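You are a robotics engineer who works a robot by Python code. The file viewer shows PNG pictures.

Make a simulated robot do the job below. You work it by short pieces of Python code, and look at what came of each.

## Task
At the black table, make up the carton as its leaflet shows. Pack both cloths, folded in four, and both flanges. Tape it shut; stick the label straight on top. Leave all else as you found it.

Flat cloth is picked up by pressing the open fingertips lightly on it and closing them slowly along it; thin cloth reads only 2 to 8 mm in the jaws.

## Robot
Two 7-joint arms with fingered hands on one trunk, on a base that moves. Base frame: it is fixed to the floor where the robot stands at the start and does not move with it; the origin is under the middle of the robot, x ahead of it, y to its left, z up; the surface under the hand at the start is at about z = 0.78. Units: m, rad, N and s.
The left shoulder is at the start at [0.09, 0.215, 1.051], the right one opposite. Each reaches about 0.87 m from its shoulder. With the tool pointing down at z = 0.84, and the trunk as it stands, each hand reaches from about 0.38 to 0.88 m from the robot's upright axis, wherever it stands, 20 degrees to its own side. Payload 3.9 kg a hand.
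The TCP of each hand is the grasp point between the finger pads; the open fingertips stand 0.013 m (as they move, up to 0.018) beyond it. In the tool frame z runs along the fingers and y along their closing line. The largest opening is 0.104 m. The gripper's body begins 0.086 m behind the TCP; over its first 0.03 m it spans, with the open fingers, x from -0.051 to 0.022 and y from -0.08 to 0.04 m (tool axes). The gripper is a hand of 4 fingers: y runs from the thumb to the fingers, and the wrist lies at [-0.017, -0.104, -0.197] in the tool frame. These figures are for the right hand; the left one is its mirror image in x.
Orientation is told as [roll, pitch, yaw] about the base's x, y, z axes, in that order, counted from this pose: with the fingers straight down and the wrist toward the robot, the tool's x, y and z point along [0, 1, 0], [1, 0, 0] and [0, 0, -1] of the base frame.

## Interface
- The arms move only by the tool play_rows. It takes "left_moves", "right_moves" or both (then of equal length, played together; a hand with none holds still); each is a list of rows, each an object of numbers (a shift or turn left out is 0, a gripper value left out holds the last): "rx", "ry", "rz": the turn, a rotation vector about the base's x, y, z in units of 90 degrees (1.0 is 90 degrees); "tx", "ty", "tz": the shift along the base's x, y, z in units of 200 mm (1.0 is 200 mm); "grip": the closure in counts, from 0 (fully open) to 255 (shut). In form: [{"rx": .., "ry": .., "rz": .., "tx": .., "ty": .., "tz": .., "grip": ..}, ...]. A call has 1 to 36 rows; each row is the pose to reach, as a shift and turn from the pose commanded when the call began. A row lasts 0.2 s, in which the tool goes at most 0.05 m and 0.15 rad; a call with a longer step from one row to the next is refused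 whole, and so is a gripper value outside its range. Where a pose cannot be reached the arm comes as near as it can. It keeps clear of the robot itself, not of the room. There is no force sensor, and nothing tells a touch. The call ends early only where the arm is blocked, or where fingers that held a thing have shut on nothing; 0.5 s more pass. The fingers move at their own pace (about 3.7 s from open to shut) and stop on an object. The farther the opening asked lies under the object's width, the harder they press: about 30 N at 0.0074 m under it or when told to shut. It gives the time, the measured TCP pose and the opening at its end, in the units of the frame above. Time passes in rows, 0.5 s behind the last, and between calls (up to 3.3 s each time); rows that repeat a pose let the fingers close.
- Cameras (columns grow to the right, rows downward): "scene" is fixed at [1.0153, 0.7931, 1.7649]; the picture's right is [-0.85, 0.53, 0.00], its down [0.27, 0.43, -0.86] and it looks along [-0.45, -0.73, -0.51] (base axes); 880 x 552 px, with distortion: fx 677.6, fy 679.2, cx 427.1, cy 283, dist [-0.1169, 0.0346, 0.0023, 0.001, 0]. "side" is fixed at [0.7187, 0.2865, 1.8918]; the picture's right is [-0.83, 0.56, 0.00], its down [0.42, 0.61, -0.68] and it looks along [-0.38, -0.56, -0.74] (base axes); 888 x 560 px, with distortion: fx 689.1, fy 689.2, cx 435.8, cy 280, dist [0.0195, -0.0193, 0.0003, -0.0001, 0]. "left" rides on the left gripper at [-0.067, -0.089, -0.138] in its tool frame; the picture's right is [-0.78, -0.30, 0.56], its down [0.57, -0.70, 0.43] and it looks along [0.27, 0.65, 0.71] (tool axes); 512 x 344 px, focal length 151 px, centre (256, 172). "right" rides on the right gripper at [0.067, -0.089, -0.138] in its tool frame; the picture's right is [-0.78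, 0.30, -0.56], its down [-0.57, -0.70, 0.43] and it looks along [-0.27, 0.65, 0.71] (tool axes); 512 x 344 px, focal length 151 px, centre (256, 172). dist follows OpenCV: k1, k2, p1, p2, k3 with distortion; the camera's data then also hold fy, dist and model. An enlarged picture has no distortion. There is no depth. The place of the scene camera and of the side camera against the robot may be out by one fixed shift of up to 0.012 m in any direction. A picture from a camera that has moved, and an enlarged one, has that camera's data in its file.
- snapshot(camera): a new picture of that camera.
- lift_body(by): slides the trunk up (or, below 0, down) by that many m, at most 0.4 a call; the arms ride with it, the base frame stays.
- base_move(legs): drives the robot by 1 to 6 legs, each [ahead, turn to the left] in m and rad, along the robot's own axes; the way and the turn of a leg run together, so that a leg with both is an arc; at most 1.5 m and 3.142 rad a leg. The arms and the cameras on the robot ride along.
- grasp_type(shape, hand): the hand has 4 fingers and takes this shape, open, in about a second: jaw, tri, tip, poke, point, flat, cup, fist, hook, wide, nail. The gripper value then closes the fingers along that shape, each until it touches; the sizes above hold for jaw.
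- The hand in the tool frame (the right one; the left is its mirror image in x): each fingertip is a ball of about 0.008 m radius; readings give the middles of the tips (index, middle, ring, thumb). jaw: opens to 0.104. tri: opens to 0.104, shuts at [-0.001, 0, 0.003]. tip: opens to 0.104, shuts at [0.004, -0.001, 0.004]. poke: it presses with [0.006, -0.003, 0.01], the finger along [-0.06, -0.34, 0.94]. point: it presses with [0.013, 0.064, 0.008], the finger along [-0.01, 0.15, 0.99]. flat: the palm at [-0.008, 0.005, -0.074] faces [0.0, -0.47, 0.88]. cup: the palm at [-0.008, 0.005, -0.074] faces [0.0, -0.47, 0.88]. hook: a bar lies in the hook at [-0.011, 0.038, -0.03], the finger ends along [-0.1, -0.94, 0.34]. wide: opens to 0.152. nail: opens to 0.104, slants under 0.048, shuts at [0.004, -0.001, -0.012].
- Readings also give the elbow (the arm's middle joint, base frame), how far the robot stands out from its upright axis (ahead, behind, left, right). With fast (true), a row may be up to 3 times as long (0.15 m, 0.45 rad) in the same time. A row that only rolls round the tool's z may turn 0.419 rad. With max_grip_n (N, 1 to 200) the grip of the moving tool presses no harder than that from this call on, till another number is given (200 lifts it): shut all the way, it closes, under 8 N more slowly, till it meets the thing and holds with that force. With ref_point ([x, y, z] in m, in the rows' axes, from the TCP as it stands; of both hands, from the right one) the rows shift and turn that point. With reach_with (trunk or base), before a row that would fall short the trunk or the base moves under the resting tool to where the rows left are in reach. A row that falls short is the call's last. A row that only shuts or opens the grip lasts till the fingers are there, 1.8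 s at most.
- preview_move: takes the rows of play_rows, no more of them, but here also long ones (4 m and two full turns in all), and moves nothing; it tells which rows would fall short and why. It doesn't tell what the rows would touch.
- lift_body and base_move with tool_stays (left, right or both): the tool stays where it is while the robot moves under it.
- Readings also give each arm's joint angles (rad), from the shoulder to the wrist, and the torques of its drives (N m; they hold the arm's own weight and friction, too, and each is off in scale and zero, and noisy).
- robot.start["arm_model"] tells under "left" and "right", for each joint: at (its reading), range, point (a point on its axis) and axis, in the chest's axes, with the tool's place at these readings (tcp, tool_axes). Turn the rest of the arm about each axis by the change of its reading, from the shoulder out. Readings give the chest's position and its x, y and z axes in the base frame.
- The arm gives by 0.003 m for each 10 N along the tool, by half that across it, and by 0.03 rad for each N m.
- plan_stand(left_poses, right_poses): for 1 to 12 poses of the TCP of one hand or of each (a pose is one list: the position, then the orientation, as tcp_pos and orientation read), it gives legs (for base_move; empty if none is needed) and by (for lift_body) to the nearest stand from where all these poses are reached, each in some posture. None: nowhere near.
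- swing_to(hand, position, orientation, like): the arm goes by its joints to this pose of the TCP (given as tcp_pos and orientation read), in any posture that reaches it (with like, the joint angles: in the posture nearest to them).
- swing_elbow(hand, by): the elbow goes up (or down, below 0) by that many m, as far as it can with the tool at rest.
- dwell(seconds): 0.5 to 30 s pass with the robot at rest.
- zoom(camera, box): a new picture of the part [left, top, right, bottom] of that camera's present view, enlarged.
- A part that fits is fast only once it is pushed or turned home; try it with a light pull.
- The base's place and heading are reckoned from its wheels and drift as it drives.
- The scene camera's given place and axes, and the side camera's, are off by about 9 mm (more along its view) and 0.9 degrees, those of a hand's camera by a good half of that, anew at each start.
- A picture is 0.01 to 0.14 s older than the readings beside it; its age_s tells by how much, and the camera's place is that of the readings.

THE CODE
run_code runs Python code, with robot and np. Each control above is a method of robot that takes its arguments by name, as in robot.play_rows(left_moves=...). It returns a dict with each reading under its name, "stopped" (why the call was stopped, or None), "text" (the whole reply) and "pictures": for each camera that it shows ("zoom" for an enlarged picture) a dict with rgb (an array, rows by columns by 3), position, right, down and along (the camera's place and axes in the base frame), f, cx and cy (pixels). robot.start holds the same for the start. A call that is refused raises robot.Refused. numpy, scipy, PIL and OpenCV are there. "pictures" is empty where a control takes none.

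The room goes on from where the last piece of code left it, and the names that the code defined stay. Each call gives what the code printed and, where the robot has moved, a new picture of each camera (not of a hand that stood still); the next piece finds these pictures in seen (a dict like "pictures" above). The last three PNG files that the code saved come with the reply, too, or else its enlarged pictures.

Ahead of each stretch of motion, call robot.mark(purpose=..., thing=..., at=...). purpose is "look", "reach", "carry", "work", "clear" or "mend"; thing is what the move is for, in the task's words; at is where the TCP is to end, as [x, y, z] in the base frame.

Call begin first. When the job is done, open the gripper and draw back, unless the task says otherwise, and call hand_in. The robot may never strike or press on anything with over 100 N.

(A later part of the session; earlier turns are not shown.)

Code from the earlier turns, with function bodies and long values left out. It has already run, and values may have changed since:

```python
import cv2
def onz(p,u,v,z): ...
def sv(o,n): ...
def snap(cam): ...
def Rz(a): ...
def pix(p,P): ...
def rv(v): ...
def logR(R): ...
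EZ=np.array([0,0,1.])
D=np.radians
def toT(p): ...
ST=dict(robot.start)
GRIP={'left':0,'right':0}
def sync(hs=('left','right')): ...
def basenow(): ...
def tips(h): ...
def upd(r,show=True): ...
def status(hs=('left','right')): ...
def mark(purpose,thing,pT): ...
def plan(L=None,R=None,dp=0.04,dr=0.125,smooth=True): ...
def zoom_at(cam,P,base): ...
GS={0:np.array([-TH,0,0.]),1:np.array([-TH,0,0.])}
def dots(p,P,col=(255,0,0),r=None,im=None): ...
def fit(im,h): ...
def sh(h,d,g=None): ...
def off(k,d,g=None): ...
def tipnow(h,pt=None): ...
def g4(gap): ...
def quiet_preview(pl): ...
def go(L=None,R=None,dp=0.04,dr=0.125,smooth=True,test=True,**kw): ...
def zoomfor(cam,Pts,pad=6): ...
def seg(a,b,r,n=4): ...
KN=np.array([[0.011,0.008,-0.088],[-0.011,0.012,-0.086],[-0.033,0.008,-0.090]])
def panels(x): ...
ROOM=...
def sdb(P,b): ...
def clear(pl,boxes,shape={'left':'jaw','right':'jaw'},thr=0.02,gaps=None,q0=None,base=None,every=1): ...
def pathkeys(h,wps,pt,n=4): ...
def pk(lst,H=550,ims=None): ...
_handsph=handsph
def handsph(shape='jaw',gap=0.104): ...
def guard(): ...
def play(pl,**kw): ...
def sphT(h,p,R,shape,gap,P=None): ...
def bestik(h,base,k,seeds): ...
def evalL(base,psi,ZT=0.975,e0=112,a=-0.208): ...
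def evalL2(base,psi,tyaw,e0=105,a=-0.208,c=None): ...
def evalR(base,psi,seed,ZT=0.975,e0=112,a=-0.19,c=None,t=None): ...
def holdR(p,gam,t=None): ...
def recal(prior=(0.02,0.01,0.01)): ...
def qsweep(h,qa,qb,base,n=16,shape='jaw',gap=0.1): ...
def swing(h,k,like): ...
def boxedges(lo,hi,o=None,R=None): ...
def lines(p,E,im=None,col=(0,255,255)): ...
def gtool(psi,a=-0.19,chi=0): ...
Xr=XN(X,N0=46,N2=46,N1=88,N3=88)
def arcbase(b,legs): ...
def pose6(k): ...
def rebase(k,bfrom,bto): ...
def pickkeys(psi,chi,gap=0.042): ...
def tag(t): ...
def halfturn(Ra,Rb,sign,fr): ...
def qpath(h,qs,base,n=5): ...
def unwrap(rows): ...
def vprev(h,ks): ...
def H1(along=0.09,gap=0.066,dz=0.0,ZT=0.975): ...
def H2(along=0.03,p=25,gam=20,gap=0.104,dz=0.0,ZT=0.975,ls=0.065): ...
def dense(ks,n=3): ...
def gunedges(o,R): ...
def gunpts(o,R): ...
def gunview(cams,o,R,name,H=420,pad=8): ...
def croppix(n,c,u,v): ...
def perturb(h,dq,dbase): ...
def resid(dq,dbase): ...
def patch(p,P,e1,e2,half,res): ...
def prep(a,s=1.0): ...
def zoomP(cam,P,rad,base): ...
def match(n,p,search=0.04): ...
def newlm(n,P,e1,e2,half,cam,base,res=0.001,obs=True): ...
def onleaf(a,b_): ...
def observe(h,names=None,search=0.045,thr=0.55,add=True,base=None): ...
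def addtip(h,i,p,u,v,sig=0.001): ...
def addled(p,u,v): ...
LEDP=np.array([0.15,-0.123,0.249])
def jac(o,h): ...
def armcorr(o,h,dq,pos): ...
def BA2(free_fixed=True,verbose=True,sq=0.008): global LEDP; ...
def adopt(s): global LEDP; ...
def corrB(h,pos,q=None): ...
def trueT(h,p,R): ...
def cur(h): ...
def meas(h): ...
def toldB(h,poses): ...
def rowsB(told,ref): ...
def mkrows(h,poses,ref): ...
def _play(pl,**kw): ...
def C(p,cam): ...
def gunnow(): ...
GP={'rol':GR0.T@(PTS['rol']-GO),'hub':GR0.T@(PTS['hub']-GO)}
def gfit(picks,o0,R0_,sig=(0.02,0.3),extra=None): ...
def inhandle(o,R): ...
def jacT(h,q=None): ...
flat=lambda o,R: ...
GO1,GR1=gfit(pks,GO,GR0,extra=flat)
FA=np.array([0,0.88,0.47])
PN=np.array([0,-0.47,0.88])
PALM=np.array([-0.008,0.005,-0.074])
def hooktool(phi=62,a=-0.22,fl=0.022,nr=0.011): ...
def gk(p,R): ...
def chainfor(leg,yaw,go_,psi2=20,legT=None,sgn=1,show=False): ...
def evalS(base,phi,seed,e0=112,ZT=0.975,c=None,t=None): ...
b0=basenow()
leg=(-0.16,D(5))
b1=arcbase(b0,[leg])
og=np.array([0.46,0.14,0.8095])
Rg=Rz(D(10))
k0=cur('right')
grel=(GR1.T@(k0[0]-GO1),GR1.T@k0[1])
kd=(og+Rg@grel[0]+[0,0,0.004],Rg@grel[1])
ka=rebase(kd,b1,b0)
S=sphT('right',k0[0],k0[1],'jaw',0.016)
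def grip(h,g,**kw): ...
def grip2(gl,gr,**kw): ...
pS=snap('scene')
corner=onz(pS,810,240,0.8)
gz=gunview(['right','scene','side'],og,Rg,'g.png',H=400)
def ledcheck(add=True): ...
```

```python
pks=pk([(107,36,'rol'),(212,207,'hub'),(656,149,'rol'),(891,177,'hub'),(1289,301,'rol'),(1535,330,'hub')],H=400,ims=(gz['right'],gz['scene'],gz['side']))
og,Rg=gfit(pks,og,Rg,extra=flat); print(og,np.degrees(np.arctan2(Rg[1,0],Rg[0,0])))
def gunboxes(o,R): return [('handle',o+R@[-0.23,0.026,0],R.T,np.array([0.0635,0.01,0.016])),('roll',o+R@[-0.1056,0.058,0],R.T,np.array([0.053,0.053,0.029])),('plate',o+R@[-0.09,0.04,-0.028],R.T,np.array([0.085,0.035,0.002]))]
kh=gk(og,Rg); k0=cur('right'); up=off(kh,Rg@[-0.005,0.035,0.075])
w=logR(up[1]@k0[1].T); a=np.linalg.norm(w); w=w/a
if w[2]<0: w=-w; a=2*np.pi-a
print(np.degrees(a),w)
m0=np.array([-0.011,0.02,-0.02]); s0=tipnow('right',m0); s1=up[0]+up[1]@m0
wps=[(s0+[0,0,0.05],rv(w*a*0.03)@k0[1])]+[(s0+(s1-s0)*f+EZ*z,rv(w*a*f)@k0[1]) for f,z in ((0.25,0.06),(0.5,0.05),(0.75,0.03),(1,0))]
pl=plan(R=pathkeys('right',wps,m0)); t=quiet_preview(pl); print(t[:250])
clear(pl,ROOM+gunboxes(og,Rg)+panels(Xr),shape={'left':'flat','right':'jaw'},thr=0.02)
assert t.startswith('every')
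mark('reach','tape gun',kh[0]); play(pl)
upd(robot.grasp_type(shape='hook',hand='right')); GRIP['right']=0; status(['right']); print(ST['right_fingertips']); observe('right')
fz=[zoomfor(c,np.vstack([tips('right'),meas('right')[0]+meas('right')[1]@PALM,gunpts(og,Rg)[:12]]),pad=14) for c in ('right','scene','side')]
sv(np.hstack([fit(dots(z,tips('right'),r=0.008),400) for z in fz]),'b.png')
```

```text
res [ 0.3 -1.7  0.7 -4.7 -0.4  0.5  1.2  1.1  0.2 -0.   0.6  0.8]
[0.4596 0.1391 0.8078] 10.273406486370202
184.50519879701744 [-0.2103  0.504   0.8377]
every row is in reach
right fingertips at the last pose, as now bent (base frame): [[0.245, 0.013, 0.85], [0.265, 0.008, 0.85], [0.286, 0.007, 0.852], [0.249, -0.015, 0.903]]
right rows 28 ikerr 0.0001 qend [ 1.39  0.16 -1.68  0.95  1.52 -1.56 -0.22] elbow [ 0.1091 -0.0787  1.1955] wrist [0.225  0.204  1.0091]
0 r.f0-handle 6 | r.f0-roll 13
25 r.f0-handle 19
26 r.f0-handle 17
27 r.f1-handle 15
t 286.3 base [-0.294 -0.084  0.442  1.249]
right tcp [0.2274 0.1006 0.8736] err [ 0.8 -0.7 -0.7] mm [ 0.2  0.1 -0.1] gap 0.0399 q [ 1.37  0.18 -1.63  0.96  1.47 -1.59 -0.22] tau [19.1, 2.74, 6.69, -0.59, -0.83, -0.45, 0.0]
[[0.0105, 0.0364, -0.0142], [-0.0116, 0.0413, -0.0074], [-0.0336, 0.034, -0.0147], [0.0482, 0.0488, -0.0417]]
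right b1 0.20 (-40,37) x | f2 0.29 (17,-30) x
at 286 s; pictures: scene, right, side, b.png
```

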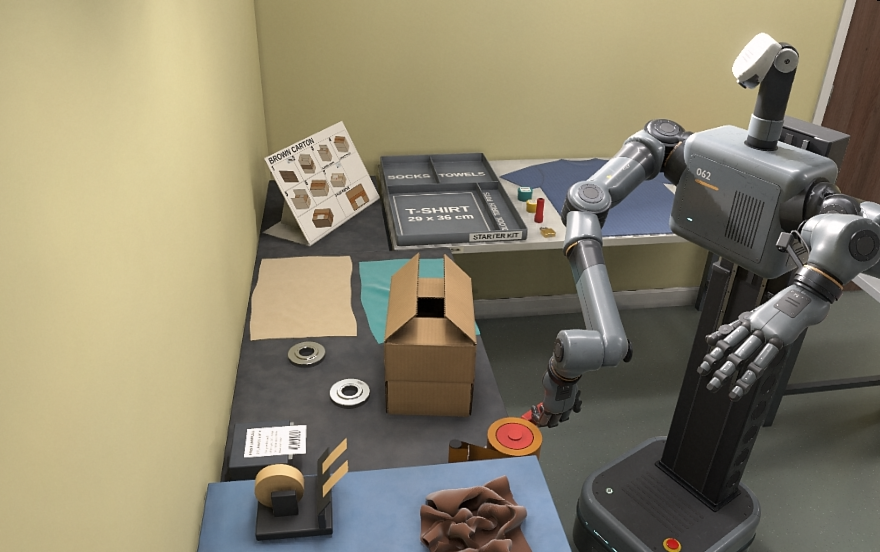

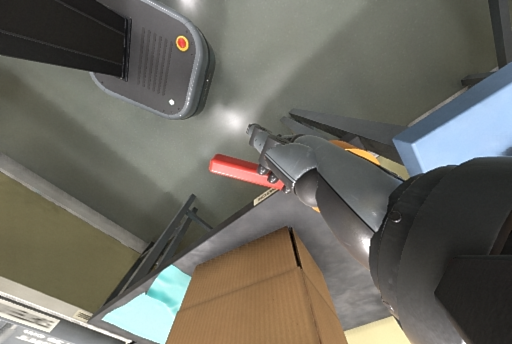

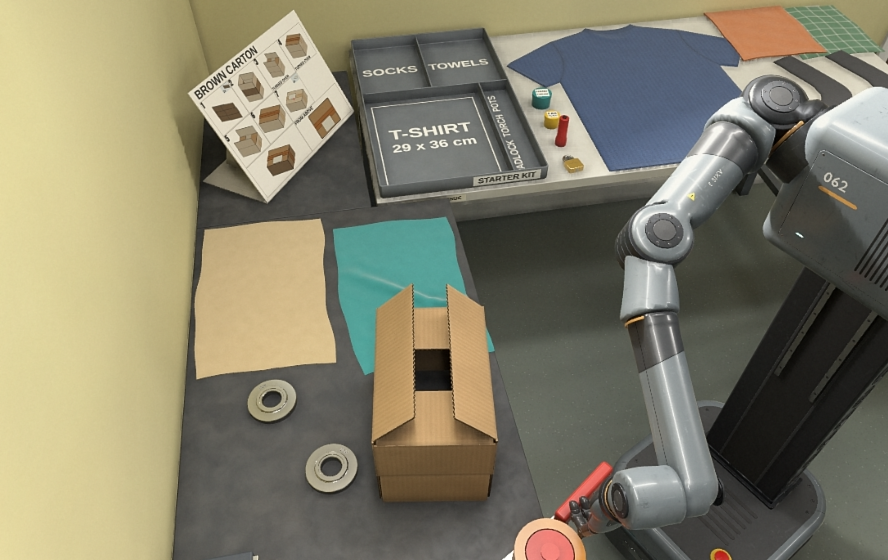

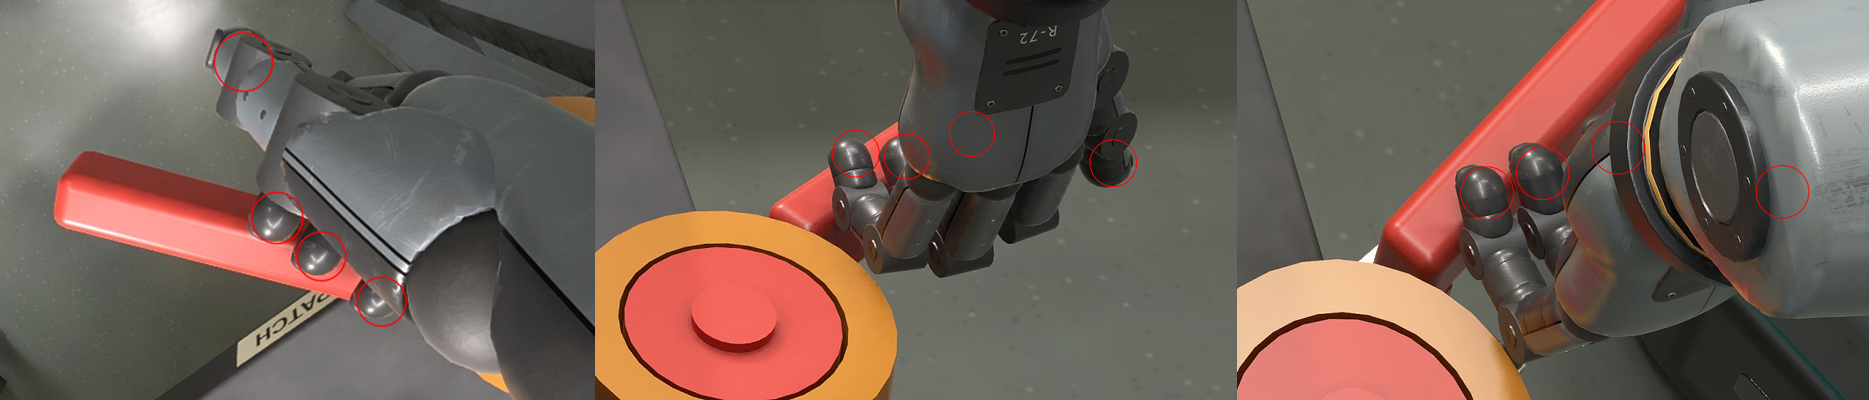

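```python
og=np.array([0.425,0.185,0.809]); Rg=Rz(D(32))
gz=gunview(['scene','side','left'],og,Rg,'g.png',H=400,pad=20)
```

```text
at 286 s; pictures: g.png
```

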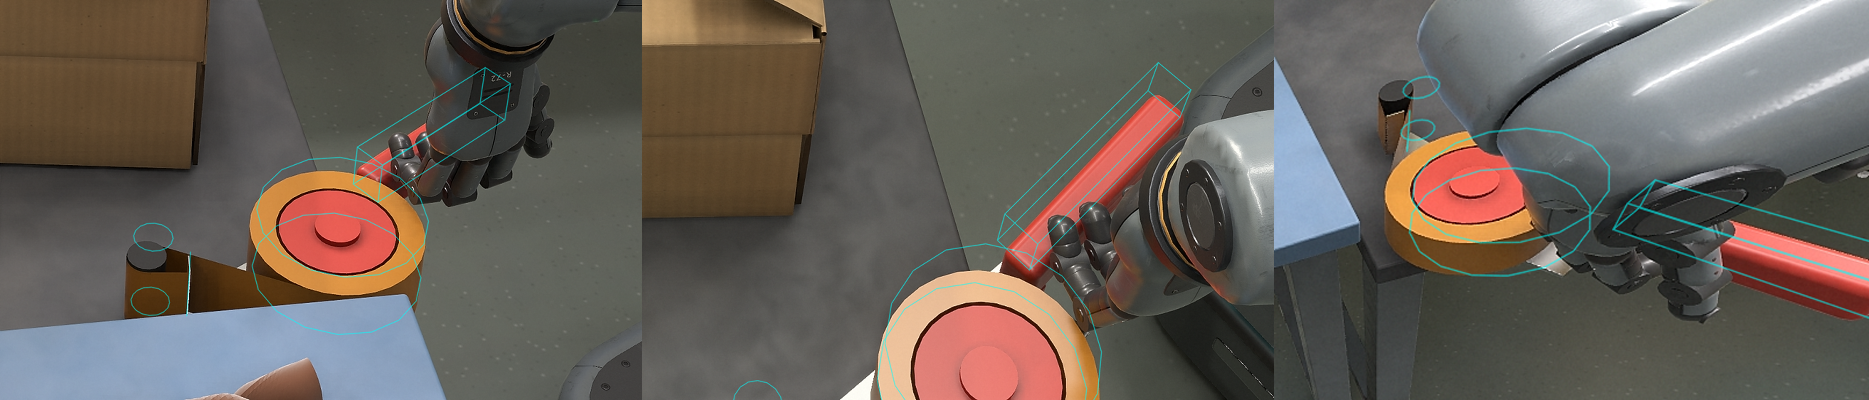

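```python
pks=pk([(147,257,'rol'),(337,227,'hub'),(989,373,'hub'),(1395,90,'rol'),(1474,185,'hub'),(1168,103,(-0.29,0.026,0.016))],H=400,ims=(gz['scene'],gz['side'],gz['left']))
og,Rg=gfit(pks,og,Rg,extra=flat); print(og,np.degrees(np.arctan2(Rg[1,0],Rg[0,0])),'COM',og+Rg@[-0.11,0.04,0])
gz=gunview(['right','side'],og,Rg,'g.png',H=450,pad=8)
HT=np.array(ST['right_fingertips']); print('hook tips (x, along, off palm)',np.c_[HT[:,0],(HT-PALM)@FA,(HT-PALM)@PN])
print('knuckles',np.c_[(KN-PALM)@FA,(KN-PALM)@PN], 'bar',(np.array([-0.011,0.038,-0.03])-PALM)@FA,(np.array([-0.011,0.038,-0.03])-PALM)@PN)
print((tips('right')-og)@Rg)
```

```text
res [ 0.2 -0.9  0.9 -0.7  0.4  1.4  0.2  1.2  0.5 -3.6 -0.9  1.3]
[0.4315 0.2007 0.8088] 32.366416862898966 COM [0.3172 0.1756 0.8088]
hook tips (x, along, off palm) [[ 0.0105  0.0557  0.0379]
 [-0.0116  0.0632  0.0415]
 [-0.0336  0.0534  0.0386]
 [ 0.0482  0.0537  0.0078]]
knuckles [[-0.0039 -0.0137]
 [ 0.0005 -0.0138]
 [-0.0049 -0.0155]] bar 0.04972 0.023209999999999998
[[-0.2245  0.0562  0.0395]
 [-0.2055  0.0445  0.0319]
 [-0.184   0.0389  0.0418]
 [-0.248   0.0983  0.0416]]
at 286 s; pictures: g.png
```

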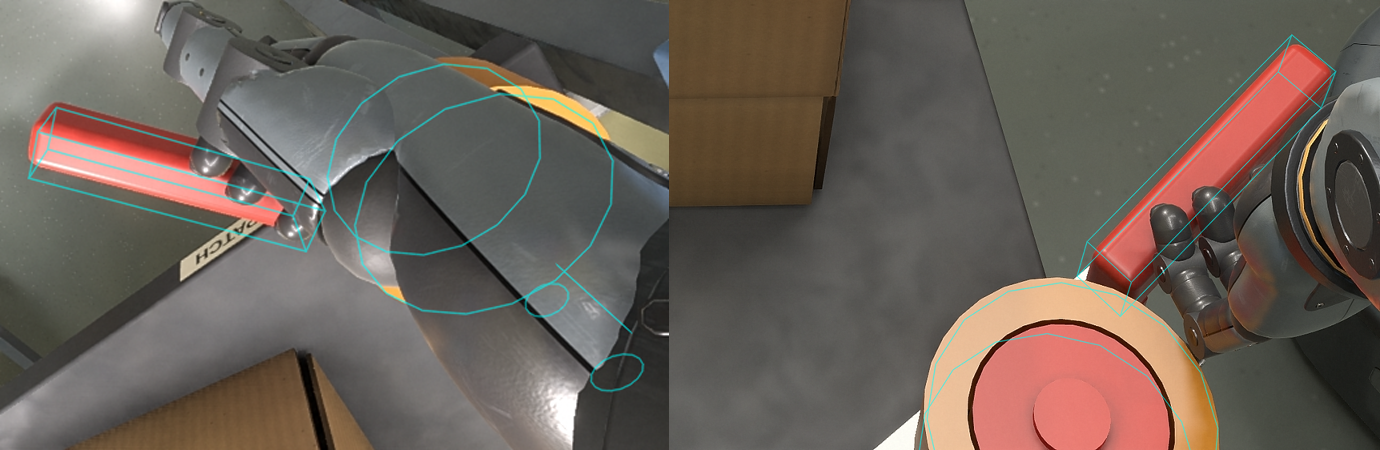

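```python
def hookat(al,of,a=-0.223,o=None,R=None):
    o=og if o is None else o; R=Rg if R is None else R; p_,R_=hooktool(62,a,al,of); return (o+R@p_,R@R_)
def hooksph():
    S,N=_handsph('flat'); keep=[i for i,n in enumerate(N) if n in('base','palm','cam')]; S=list(S[keep]); N=[N[i] for i in keep]
    hp=lambda x,al,of:np.array([x,0,0])+PALM*[0,1,1]+FA*al+PN*of
    for i in range(3):
        x=HT[i][0]; d=0.005*(i==1); L=seg(KN[i],hp(x,0.052+d,-0.008),[0.013,0.012],4)+seg(hp(x,0.052+d,-0.008),hp(x,0.072+d,0.02),0.011,3)[1:]+seg(hp(x,0.072+d,0.02),HT[i],[0.01,0.008],3)[1:]; S+=L; N+=['f%d'%i]*len(L)
    L=seg([0.02,-0.035,-0.095],hp(0.046,0.01,0.0),[0.016,0.012],4)+seg(hp(0.046,0.01,0.0),HT[3],[0.012,0.008],4); S+=L; N+=['th']*len(L)
    return np.array(S),N
_hs_jaw=handsph
def handsph(shape='jaw',gap=0.104):
    if shape=='hook':
        S,N=hooksph(); A=np.array(seg([0.02,-0.08,-0.165],[0.063,-0.1,-0.15],0.009,4)); return np.vstack([S,A]),N+['rod']*4
    return _hs_jaw(shape,gap)
ksH=[hookat(0.075,0.08,a=-0.23),hookat(0.024,0.074,a=-0.226)]
pl=plan(R=ksH,dp=0.025); t=quiet_preview(pl); print(t[:250])
clear(pl,ROOM+gunboxes(og,Rg)+panels(Xr),shape={'left':'flat','right':'hook'},thr=0.016)
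print('--'); clear(plan(R=[hookat(0.024,0.03)]),ROOM+gunboxes(og,Rg),shape={'left':'flat','right':'hook'},thr=0.016)
print((tips('right')-og)@Rg, [np.round((k[0]+k[1]@HT[2]-og)@Rg,3) for k in ksH])
```

```text
every row is in reach
right fingertips at the last pose, as now bent (base frame): [[0.226, 0.033, 0.78], [0.248, 0.032, 0.772], [0.269, 0.039, 0.782], [0.184, 0.057, 0.781]]
right rows 7 ikerr 0.0000 qend [ 1.27  0.14 -1.76  1.06  1.29 -1.42 -0.39] elbow [ 0.1022 -0.0877  1.1573] wrist [0.174  0.1956 0.937 ]
0 r.f1-handle 10 | r.f2-roll 6
1 r.f1-handle 11 | r.f2-roll 13
2 r.f1-handle 15
--
right rows 5 ikerr 0.0000 qend [ 1.26  0.27 -1.77  1.17  1.26 -1.4  -0.4 ] elbow [ 0.1237 -0.1186  1.1635] wrist [0.2001 0.1602 0.9371]
0 r.f1-handle 1 | r.f2-roll 1
1 r.f1-handle -10 | r.f2-roll 8 | r.f2-plate 14
2 r.f2-handle -18 | r.f2-roll 16 | r.f2-plate 6
3 r.f2-handle -3 | r.f2-plate 10
4 r.th-handle 5 | r.f2-plate 13
[[-0.2245  0.0562  0.0395]
 [-0.2055  0.0445  0.0319]
 [-0.184   0.0389  0.0418]
 [-0.248   0.0983  0.0416]] [array([-0.207,  0.067,  0.021]), array([-0.203,  0.061, -0.03 ])]
at 286 s; pictures: scene, side
```

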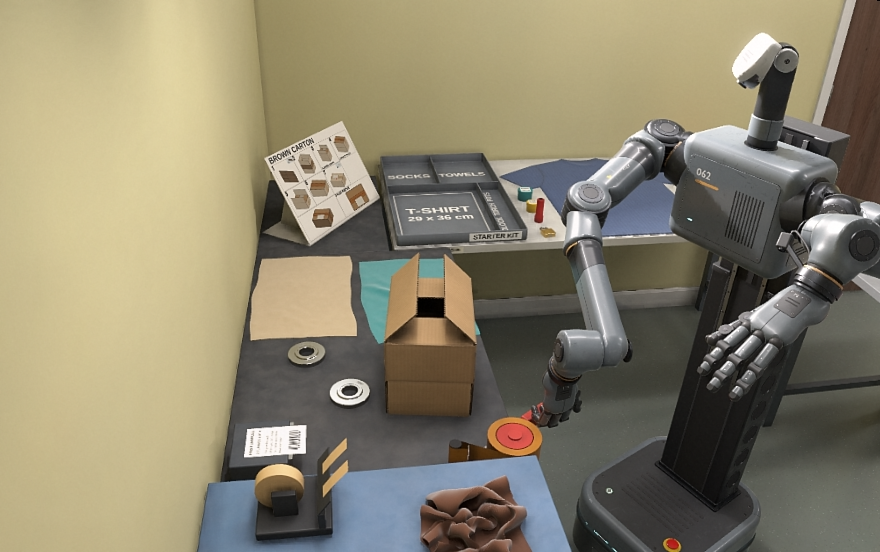

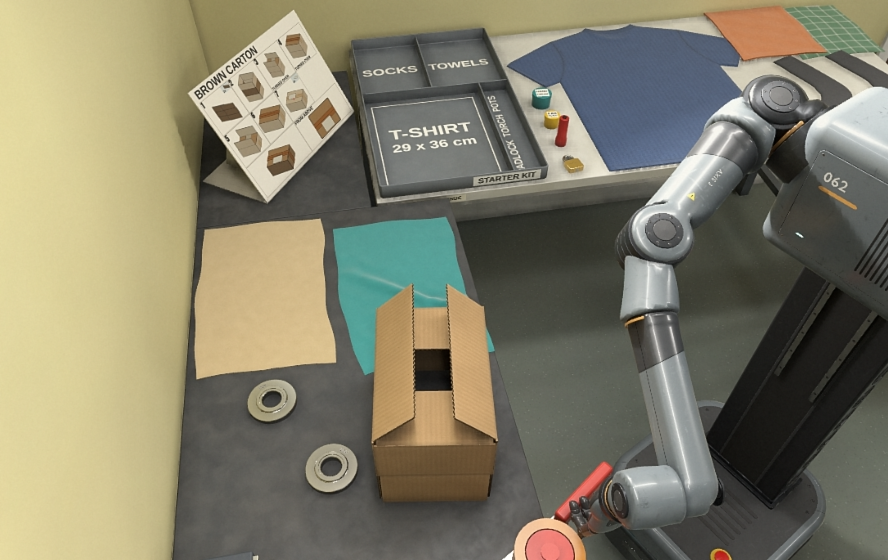

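```python
mark('reach','tape gun',hookat(0.024,0.03)[0]); play(pl); status(['right'])
gz=gunview(['right','scene','side'],og,Rg,'g.png',H=400,pad=8)
fz=[zoomfor(c,np.vstack([tips('right'),meas('right')[0]+meas('right')[1]@PALM,gunpts(og,Rg)[:12]]),pad=14) for c in ('right','left','side')]
sv(np.hstack([fit(dots(z,tips('right'),r=0.008),400) for z in fz]),'b.png')
```

```text
t 288.1 base [-0.295 -0.084  0.442  1.25 ]
right tcp [0.2132 0.1004 0.8026] err [-0.9 -0.6  0.4] mm [-0.1 -0.1 -0.1] gap 0.0399 q [ 1.29  0.14 -1.78  1.05  1.31 -1.41 -0.39] tau [18.19, 2.82, 6.82, -0.16, -0.83, -0.27, 0.01]
at 288 s; pictures: scene, right, side, g.png, b.png
```

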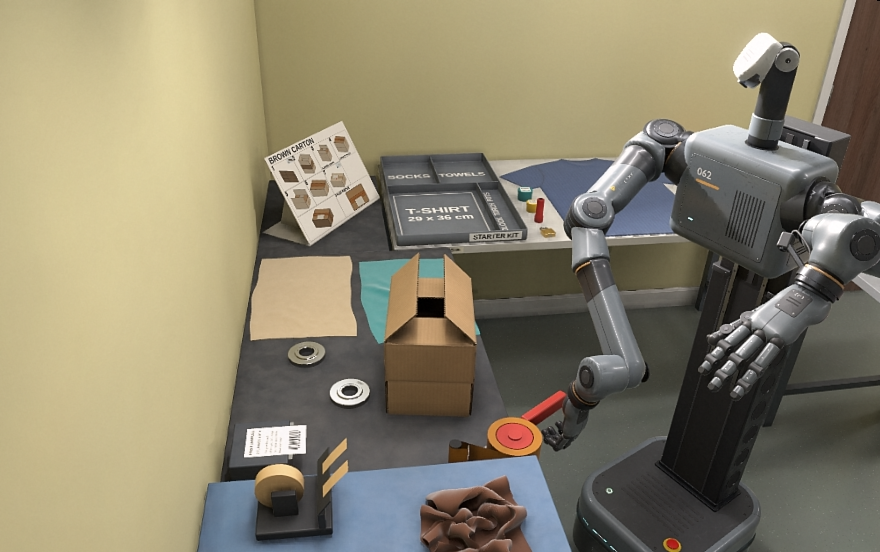

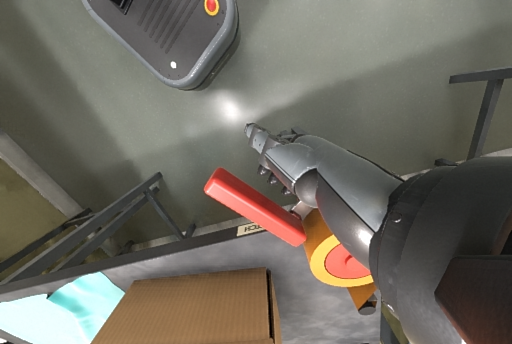

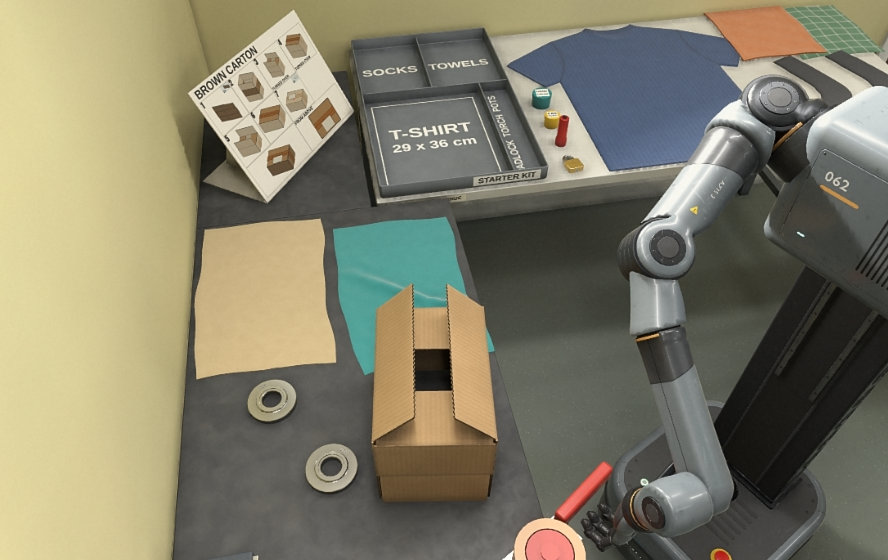

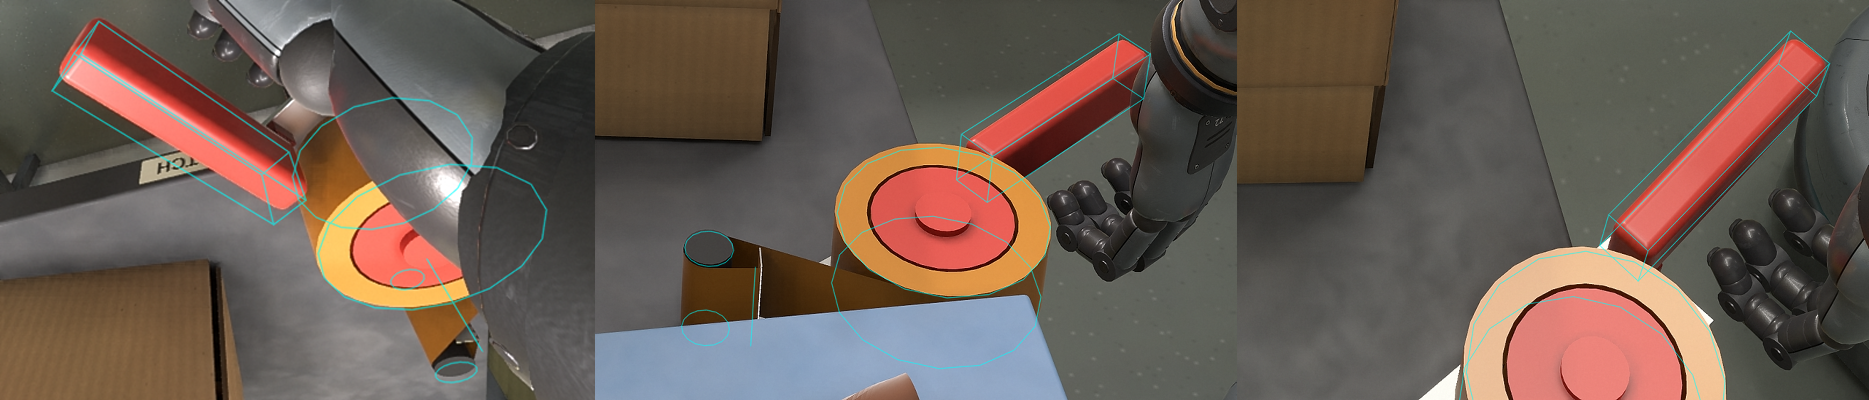

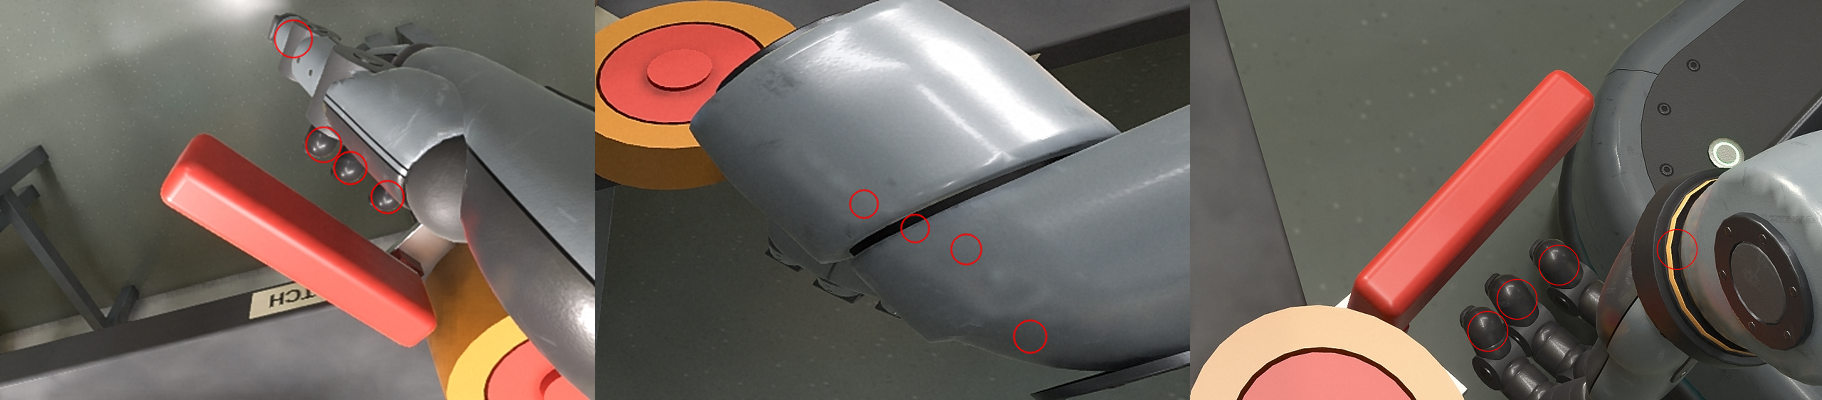

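```python
go(R=[hookat(0.024,0.029)],dp=0.02); 
z0=zoomfor('right',np.vstack([tips('right'),gunpts(og,Rg)[:12]]),pad=20)
mark('work','tape gun',cur('right')[0]); grip('right',255); print(ST['right_finger_gap'],ST['right_fingertips'])
g1_=ST['right_finger_gap']; grip('right',255); print(ST['right_finger_gap'],ST['right_fingertips']); status(['right'])
gz=gunview(['right','scene','side'],og,Rg,'g.png',H=400,pad=8); sv(np.asarray(z0['rgb']).astype('uint8'),'b.png')
```

```text
0.0164 [[0.0092, 0.0077, -0.0344], [-0.0106, 0.0069, -0.0345], [-0.0314, 0.0077, -0.032], [0.0492, 0.0481, -0.0411]]
0.0119 [[0.008, 0.0051, -0.0421], [-0.0116, 0.0026, -0.0376], [-0.0307, 0.0045, -0.0364], [0.0493, 0.0471, -0.0415]]
t 292.3 base [-0.294 -0.084  0.442  1.25 ]
right tcp [0.2402 0.0645 0.8023] err [-0.4 -0.1  0. ] mm [-0.3 -0.2 -0.4] gap 0.0119 q [ 1.29  0.27 -1.81  1.16  1.3  -1.38 -0.39] tau [19.15, 2.12, 7.52, -0.5, -0.94, -0.4, -0.09]
at 292 s; pictures: scene, right, side, g.png, b.png
```

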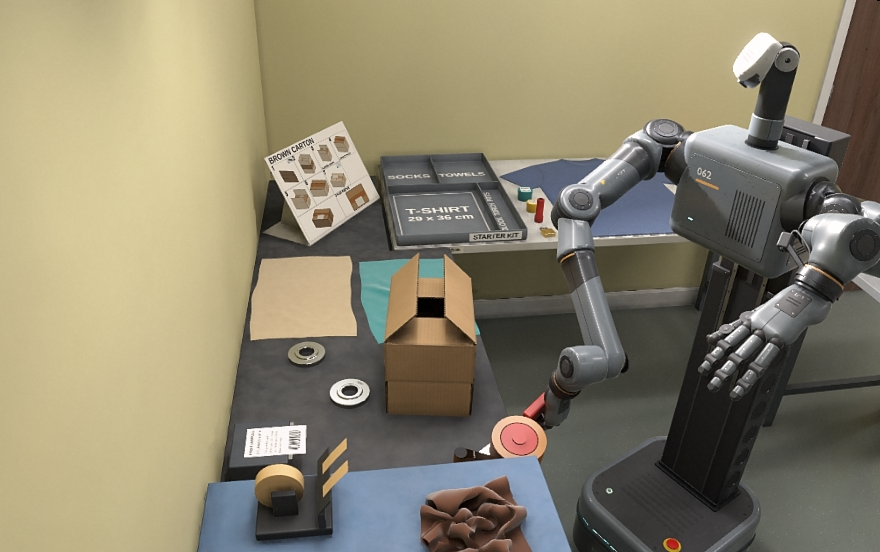

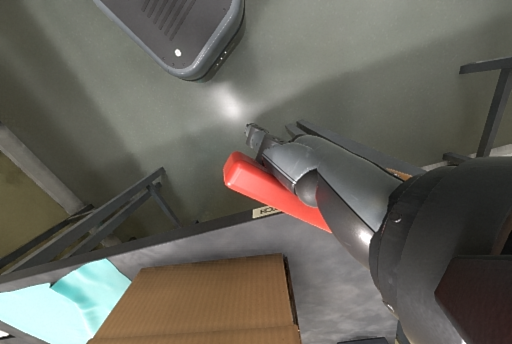

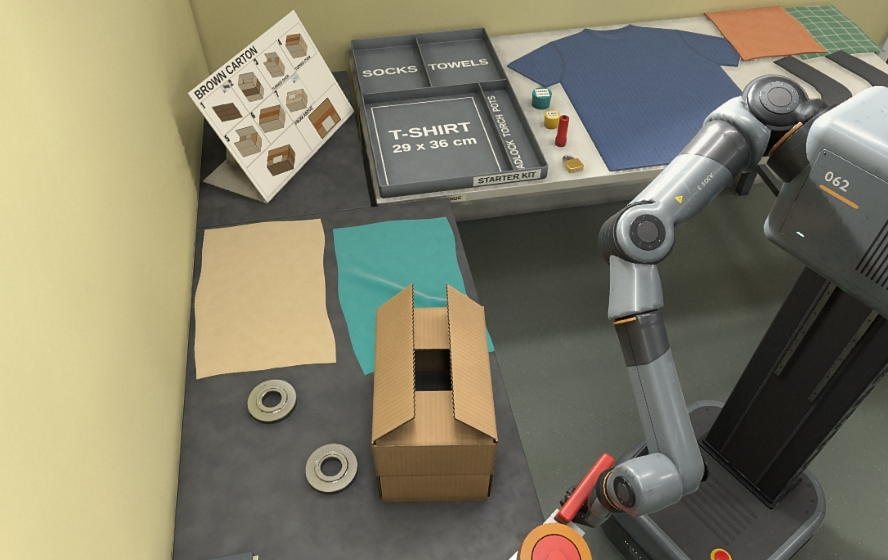

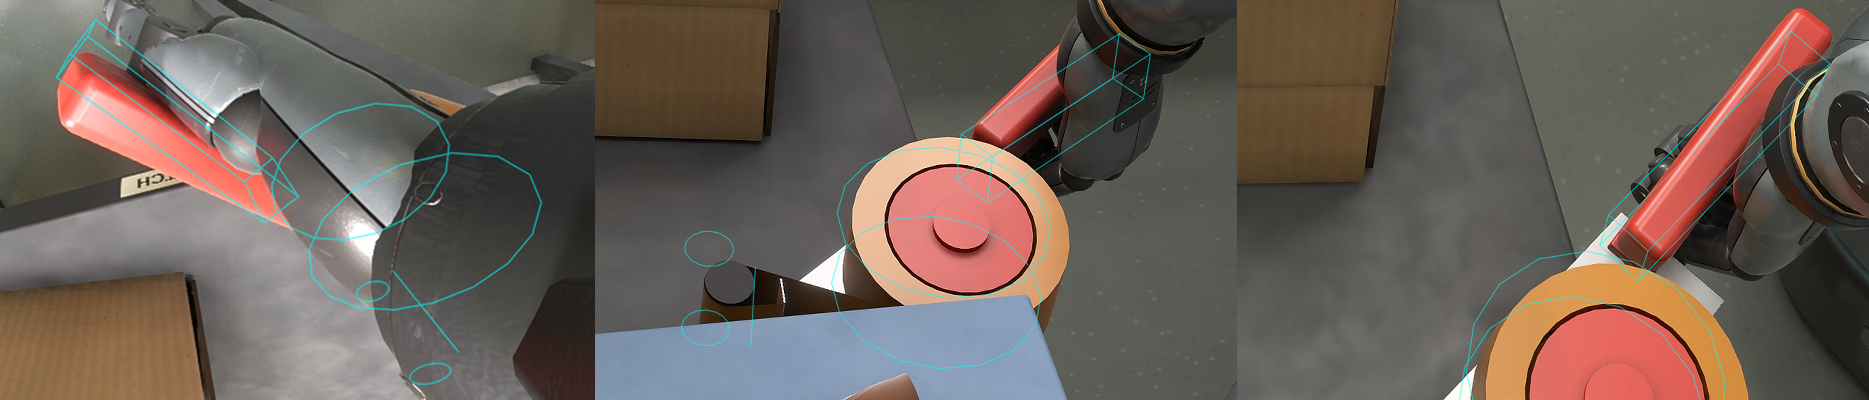

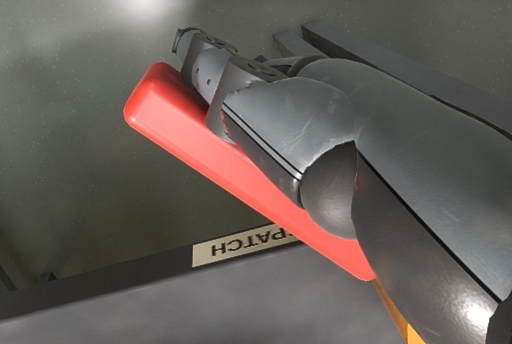

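```python
gz['left']=zoomfor('left',gunpts(og,Rg),pad=14)
pks=pk([(728,283,'rol'),(961,224,'hub'),(1618,395,'hub'),(1812,22,(-0.29,0.026,0.016)),(1643,243,(-0.169,0.026,0.016)),(990,134,(-0.169,0.026,0.016))],H=400,ims=(gz['right'],gz['scene'],gz['side']))
o_,R_=gfit(pks,og,Rg); print(o_,'axes\n',R_.T,'\nCOM',o_+R_@[-0.11,0.04,0])
def handle_in_hand(o,R):
    p,Rm=meas('right')
    for a in (-0.17,-0.2,-0.23,-0.26,-0.29):
        c=Rm.T@(o+R@[a,0.026,0]-p); print('  a %.2f x %.3f along %.3f off %.3f'%(a,c[0],(c-PALM)@FA,(c-PALM)@PN))
    g3=Rm.T@R[:,2]; print('  g3 in (along,off)',np.round([g3@FA,g3@PN],2)); T_=np.array(ST['right_fingertips']); print('  tips',np.round(np.c_[T_[:,0],(T_-PALM)@FA,(T_-PALM)@PN],3).tolist())
handle_in_hand(o_,R_)
gz=gunview(['right','scene','side'],o_,R_,'g.png',H=400,pad=8); z=zoomfor('left',gunpts(o_,R_),pad=14); sv(fit(lines(z,gunedges(o_,R_)+boxedges([0.2935,-0.7,0.78],[0.885,0.245,0.7801])),560),'b.png')
```

```text
res [ 0.3  0.6 -0.4 -0.1 -0.1  0.5 -0.5  2.5  1.2 -5.5 -0.4 -0.7]
[0.424  0.2163 0.8038] axes
 [[ 0.8016  0.5834 -0.1306]
 [-0.5961  0.7968 -0.0992]
 [ 0.0462  0.1573  0.9865]] 
COM [0.312  0.184  0.8142]
  a -0.17 x -0.066 along 0.009 off 0.022
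  a -0.20 x -0.036 along 0.005 off 0.025
  a -0.23 x -0.007 along 0.001 off 0.027
  a -0.26 x 0.023 along -0.003 off 0.029
  a -0.29 x 0.053 along -0.007 off 0.031
  g3 in (along,off) [-0.99 -0.1 ]
  tips [[0.008, 0.015, 0.028], [-0.012, 0.015, 0.033], [-0.031, 0.017, 0.033], [0.049, 0.052, 0.009]]
at 292 s; pictures: g.png, b.png
```

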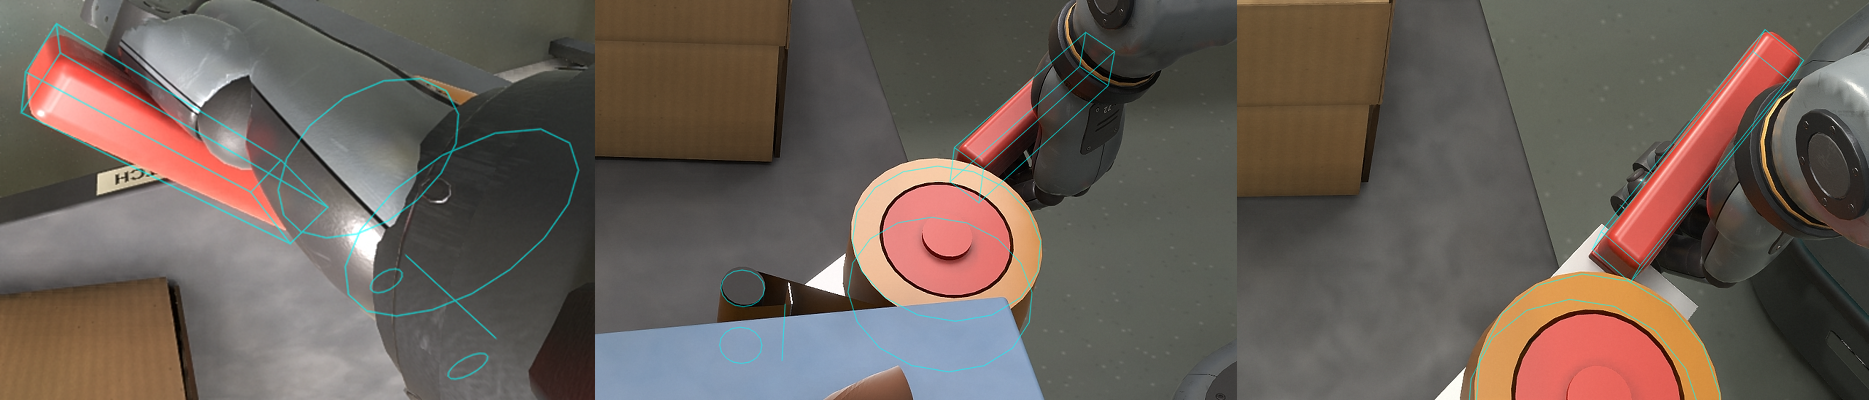

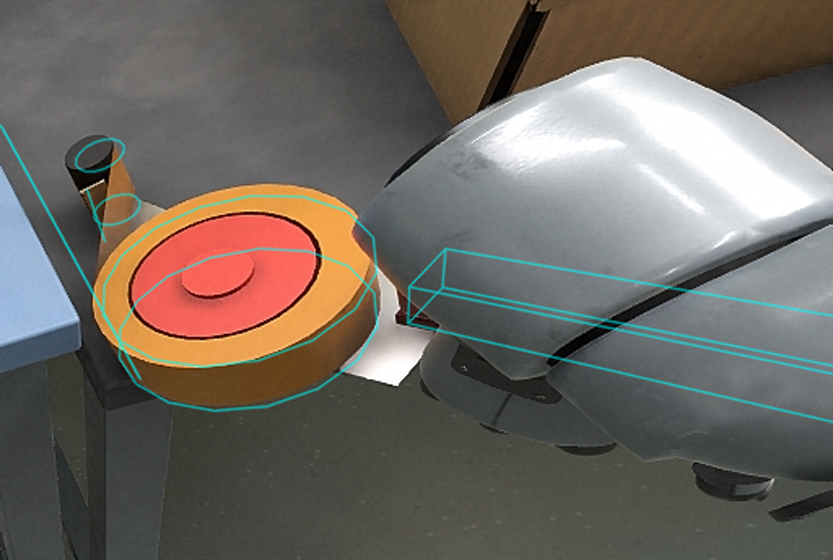

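```python
mark('mend','tape gun',cur('right')[0])
grip('right',150); print(ST['right_finger_gap'],ST['right_fingertips']); z0=zoomfor('scene',gunpts(og,Rg),pad=10)
grip('right',0); print(ST['right_finger_gap'],ST['right_fingertips']); status(['right'])
gz=gunview(['right','scene','side'],og,Rg,'g.png',H=400,pad=8); gz['left']=zoomfor('left',gunpts(og,Rg),pad=14); sv(np.hstack([fit(np.asarray(z0['rgb']).astype('uint8'),400),fit(lines(gz['left'],gunedges(og,Rg)),400)]),'b.png')
```

```text
0.0164 [[0.0098, 0.0099, -0.0366], [-0.0103, 0.0101, -0.0316], [-0.0305, 0.0068, -0.0363], [0.0493, 0.0471, -0.0415]]
0.0399 [[0.0099, 0.0341, -0.0152], [-0.0112, 0.0369, -0.0098], [-0.0325, 0.0319, -0.0147], [0.0493, 0.0471, -0.0415]]
t 294.2 base [-0.294 -0.084  0.442  1.25 ]
right tcp [0.24   0.0652 0.8025] err [-0.6  0.5  0.2] mm [ 0.1 -0.1 -0.1] gap 0.0399 q [ 1.29  0.27 -1.81  1.16  1.3  -1.37 -0.39] tau [18.17, 3.52, 7.23, -0.32, -0.73, -0.35, -0.04]
at 294 s; pictures: scene, right, side, g.png, b.png
```

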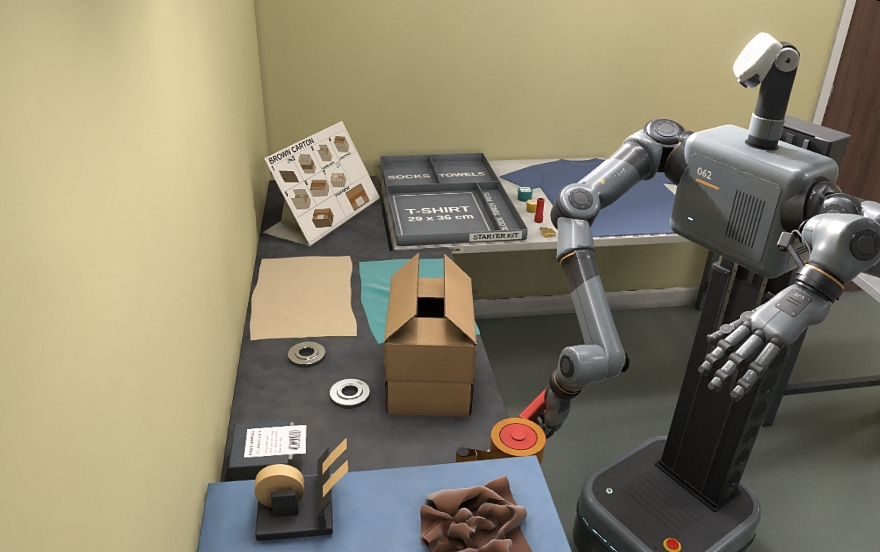

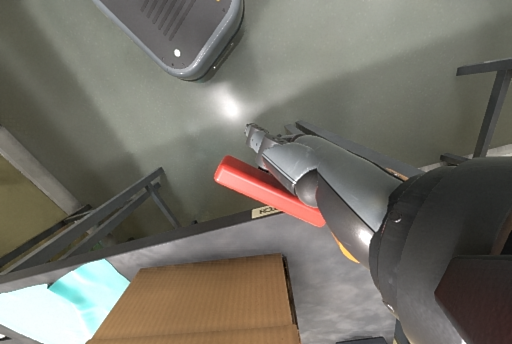

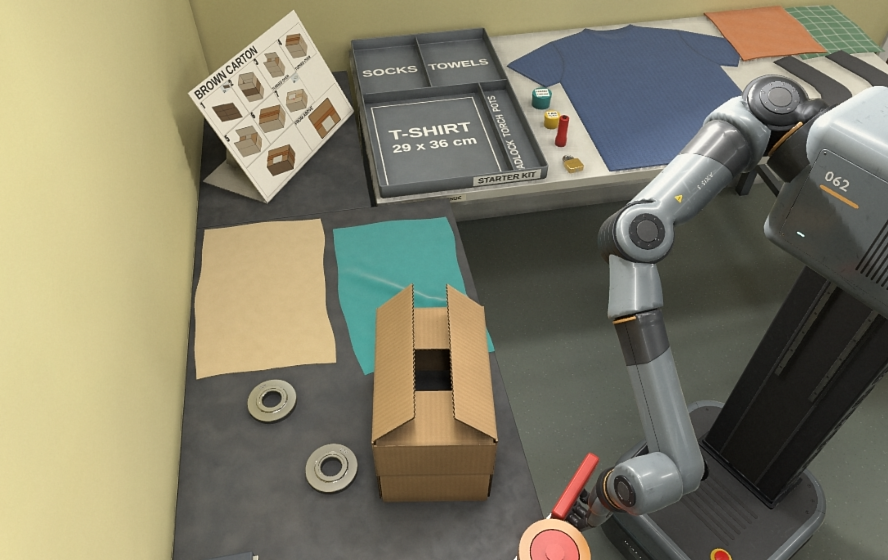

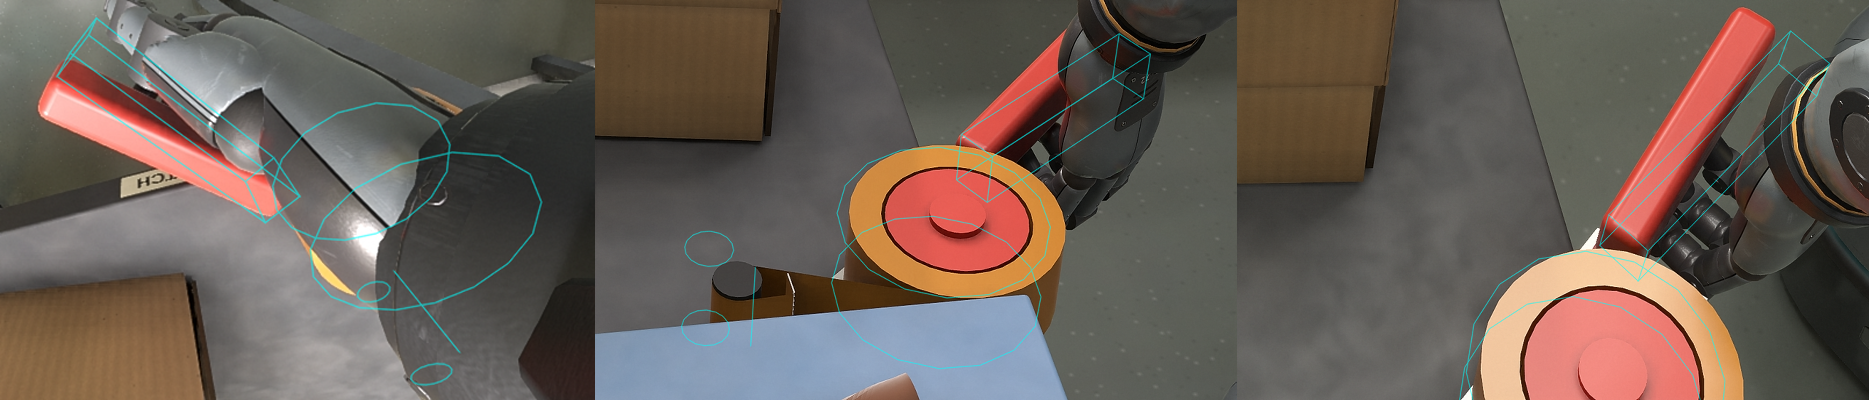

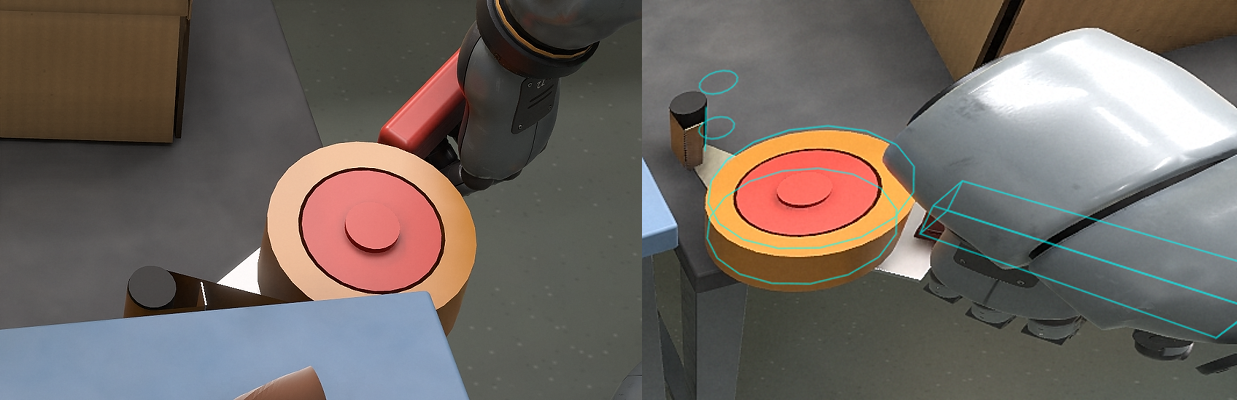

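```python
pks=pk([(737,280,'rol'),(957,213,'hub'),(1612,370,'hub'),(1751,17,(-0.291,0.026,0.016)),(1626,231,(-0.168,0.026,0.016))],H=400,ims=(gz['right'],gz['scene'],gz['side']))+pk([(688-642,104,'rol'),(804-642,187,'hub')],H=400,ims=(gz['left'],))
o_,R_=gfit(pks,og,Rg,extra=lambda o,R:[(o[2]-0.8088)/0.001]); print(o_,np.degrees(np.arctan2(R_[1,0],R_[0,0])),'g3',R_[:,2])
og,Rg=gfit(pks,og,Rg,extra=flat); print(og,np.degrees(np.arctan2(Rg[1,0],Rg[0,0])),'hub',og+Rg@GP['hub'],'COM',og+Rg@[-0.11,0.04,0]); handle_in_hand(og,Rg)
gz=gunview(['right','scene','side'],og,Rg,'g.png',H=400,pad=8)
zt=zoomfor('right',np.array([meas('right')[0]+meas('right')[1]@x for x in ([0.049,0.047,-0.041],[0.02,-0.04,-0.1],[-0.03,0.03,-0.015])]),pad=18)
p,Rm=meas('right'); hp=lambda x,al,of:p+Rm@(np.array([x,0,0])+PALM*[0,1,1]+FA*al+PN*of)
E=[(hp(x,al,0),hp(x,al,0.02)) for x in (0.025,) for al in (0.006,0.038)]+[(hp(0.025,0.006,of),hp(0.025,0.038,of)) for of in (0,0.02)]
sv(fit(lines(zt,E),500),'b.png')
```

```text
res [ 0.4  0.8  0.2 -0.7  0.4  1.2  1.2  1.1 -4.2 -2.5 -0.7 -0.8  0.9  0.2]
[0.4212 0.2254 0.8084] 42.64374050872105 g3 [ 0.02   -0.0356  0.9992]
res [ 0.2  0.2  0.2  0.2  0.4  1.9  1.5 -0.3 -4.4 -3.3 -0.8 -1.4  0.4  0.9]
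[0.4219 0.2244 0.8089] 42.564612047281955 hub [0.305  0.1954 0.8385] COM [0.3138 0.1794 0.8089]
  a -0.17 x -0.067 along 0.024 off 0.035
  a -0.20 x -0.037 along 0.024 off 0.040
  a -0.23 x -0.008 along 0.024 off 0.046
  a -0.26 x 0.022 along 0.024 off 0.051
  a -0.29 x 0.051 along 0.024 off 0.056
  g3 in (along,off) [-1.  0.]
  tips [[0.01, 0.053, 0.038], [-0.011, 0.058, 0.042], [-0.032, 0.052, 0.04], [0.049, 0.052, 0.009]]
at 294 s; pictures: g.png, b.png
```

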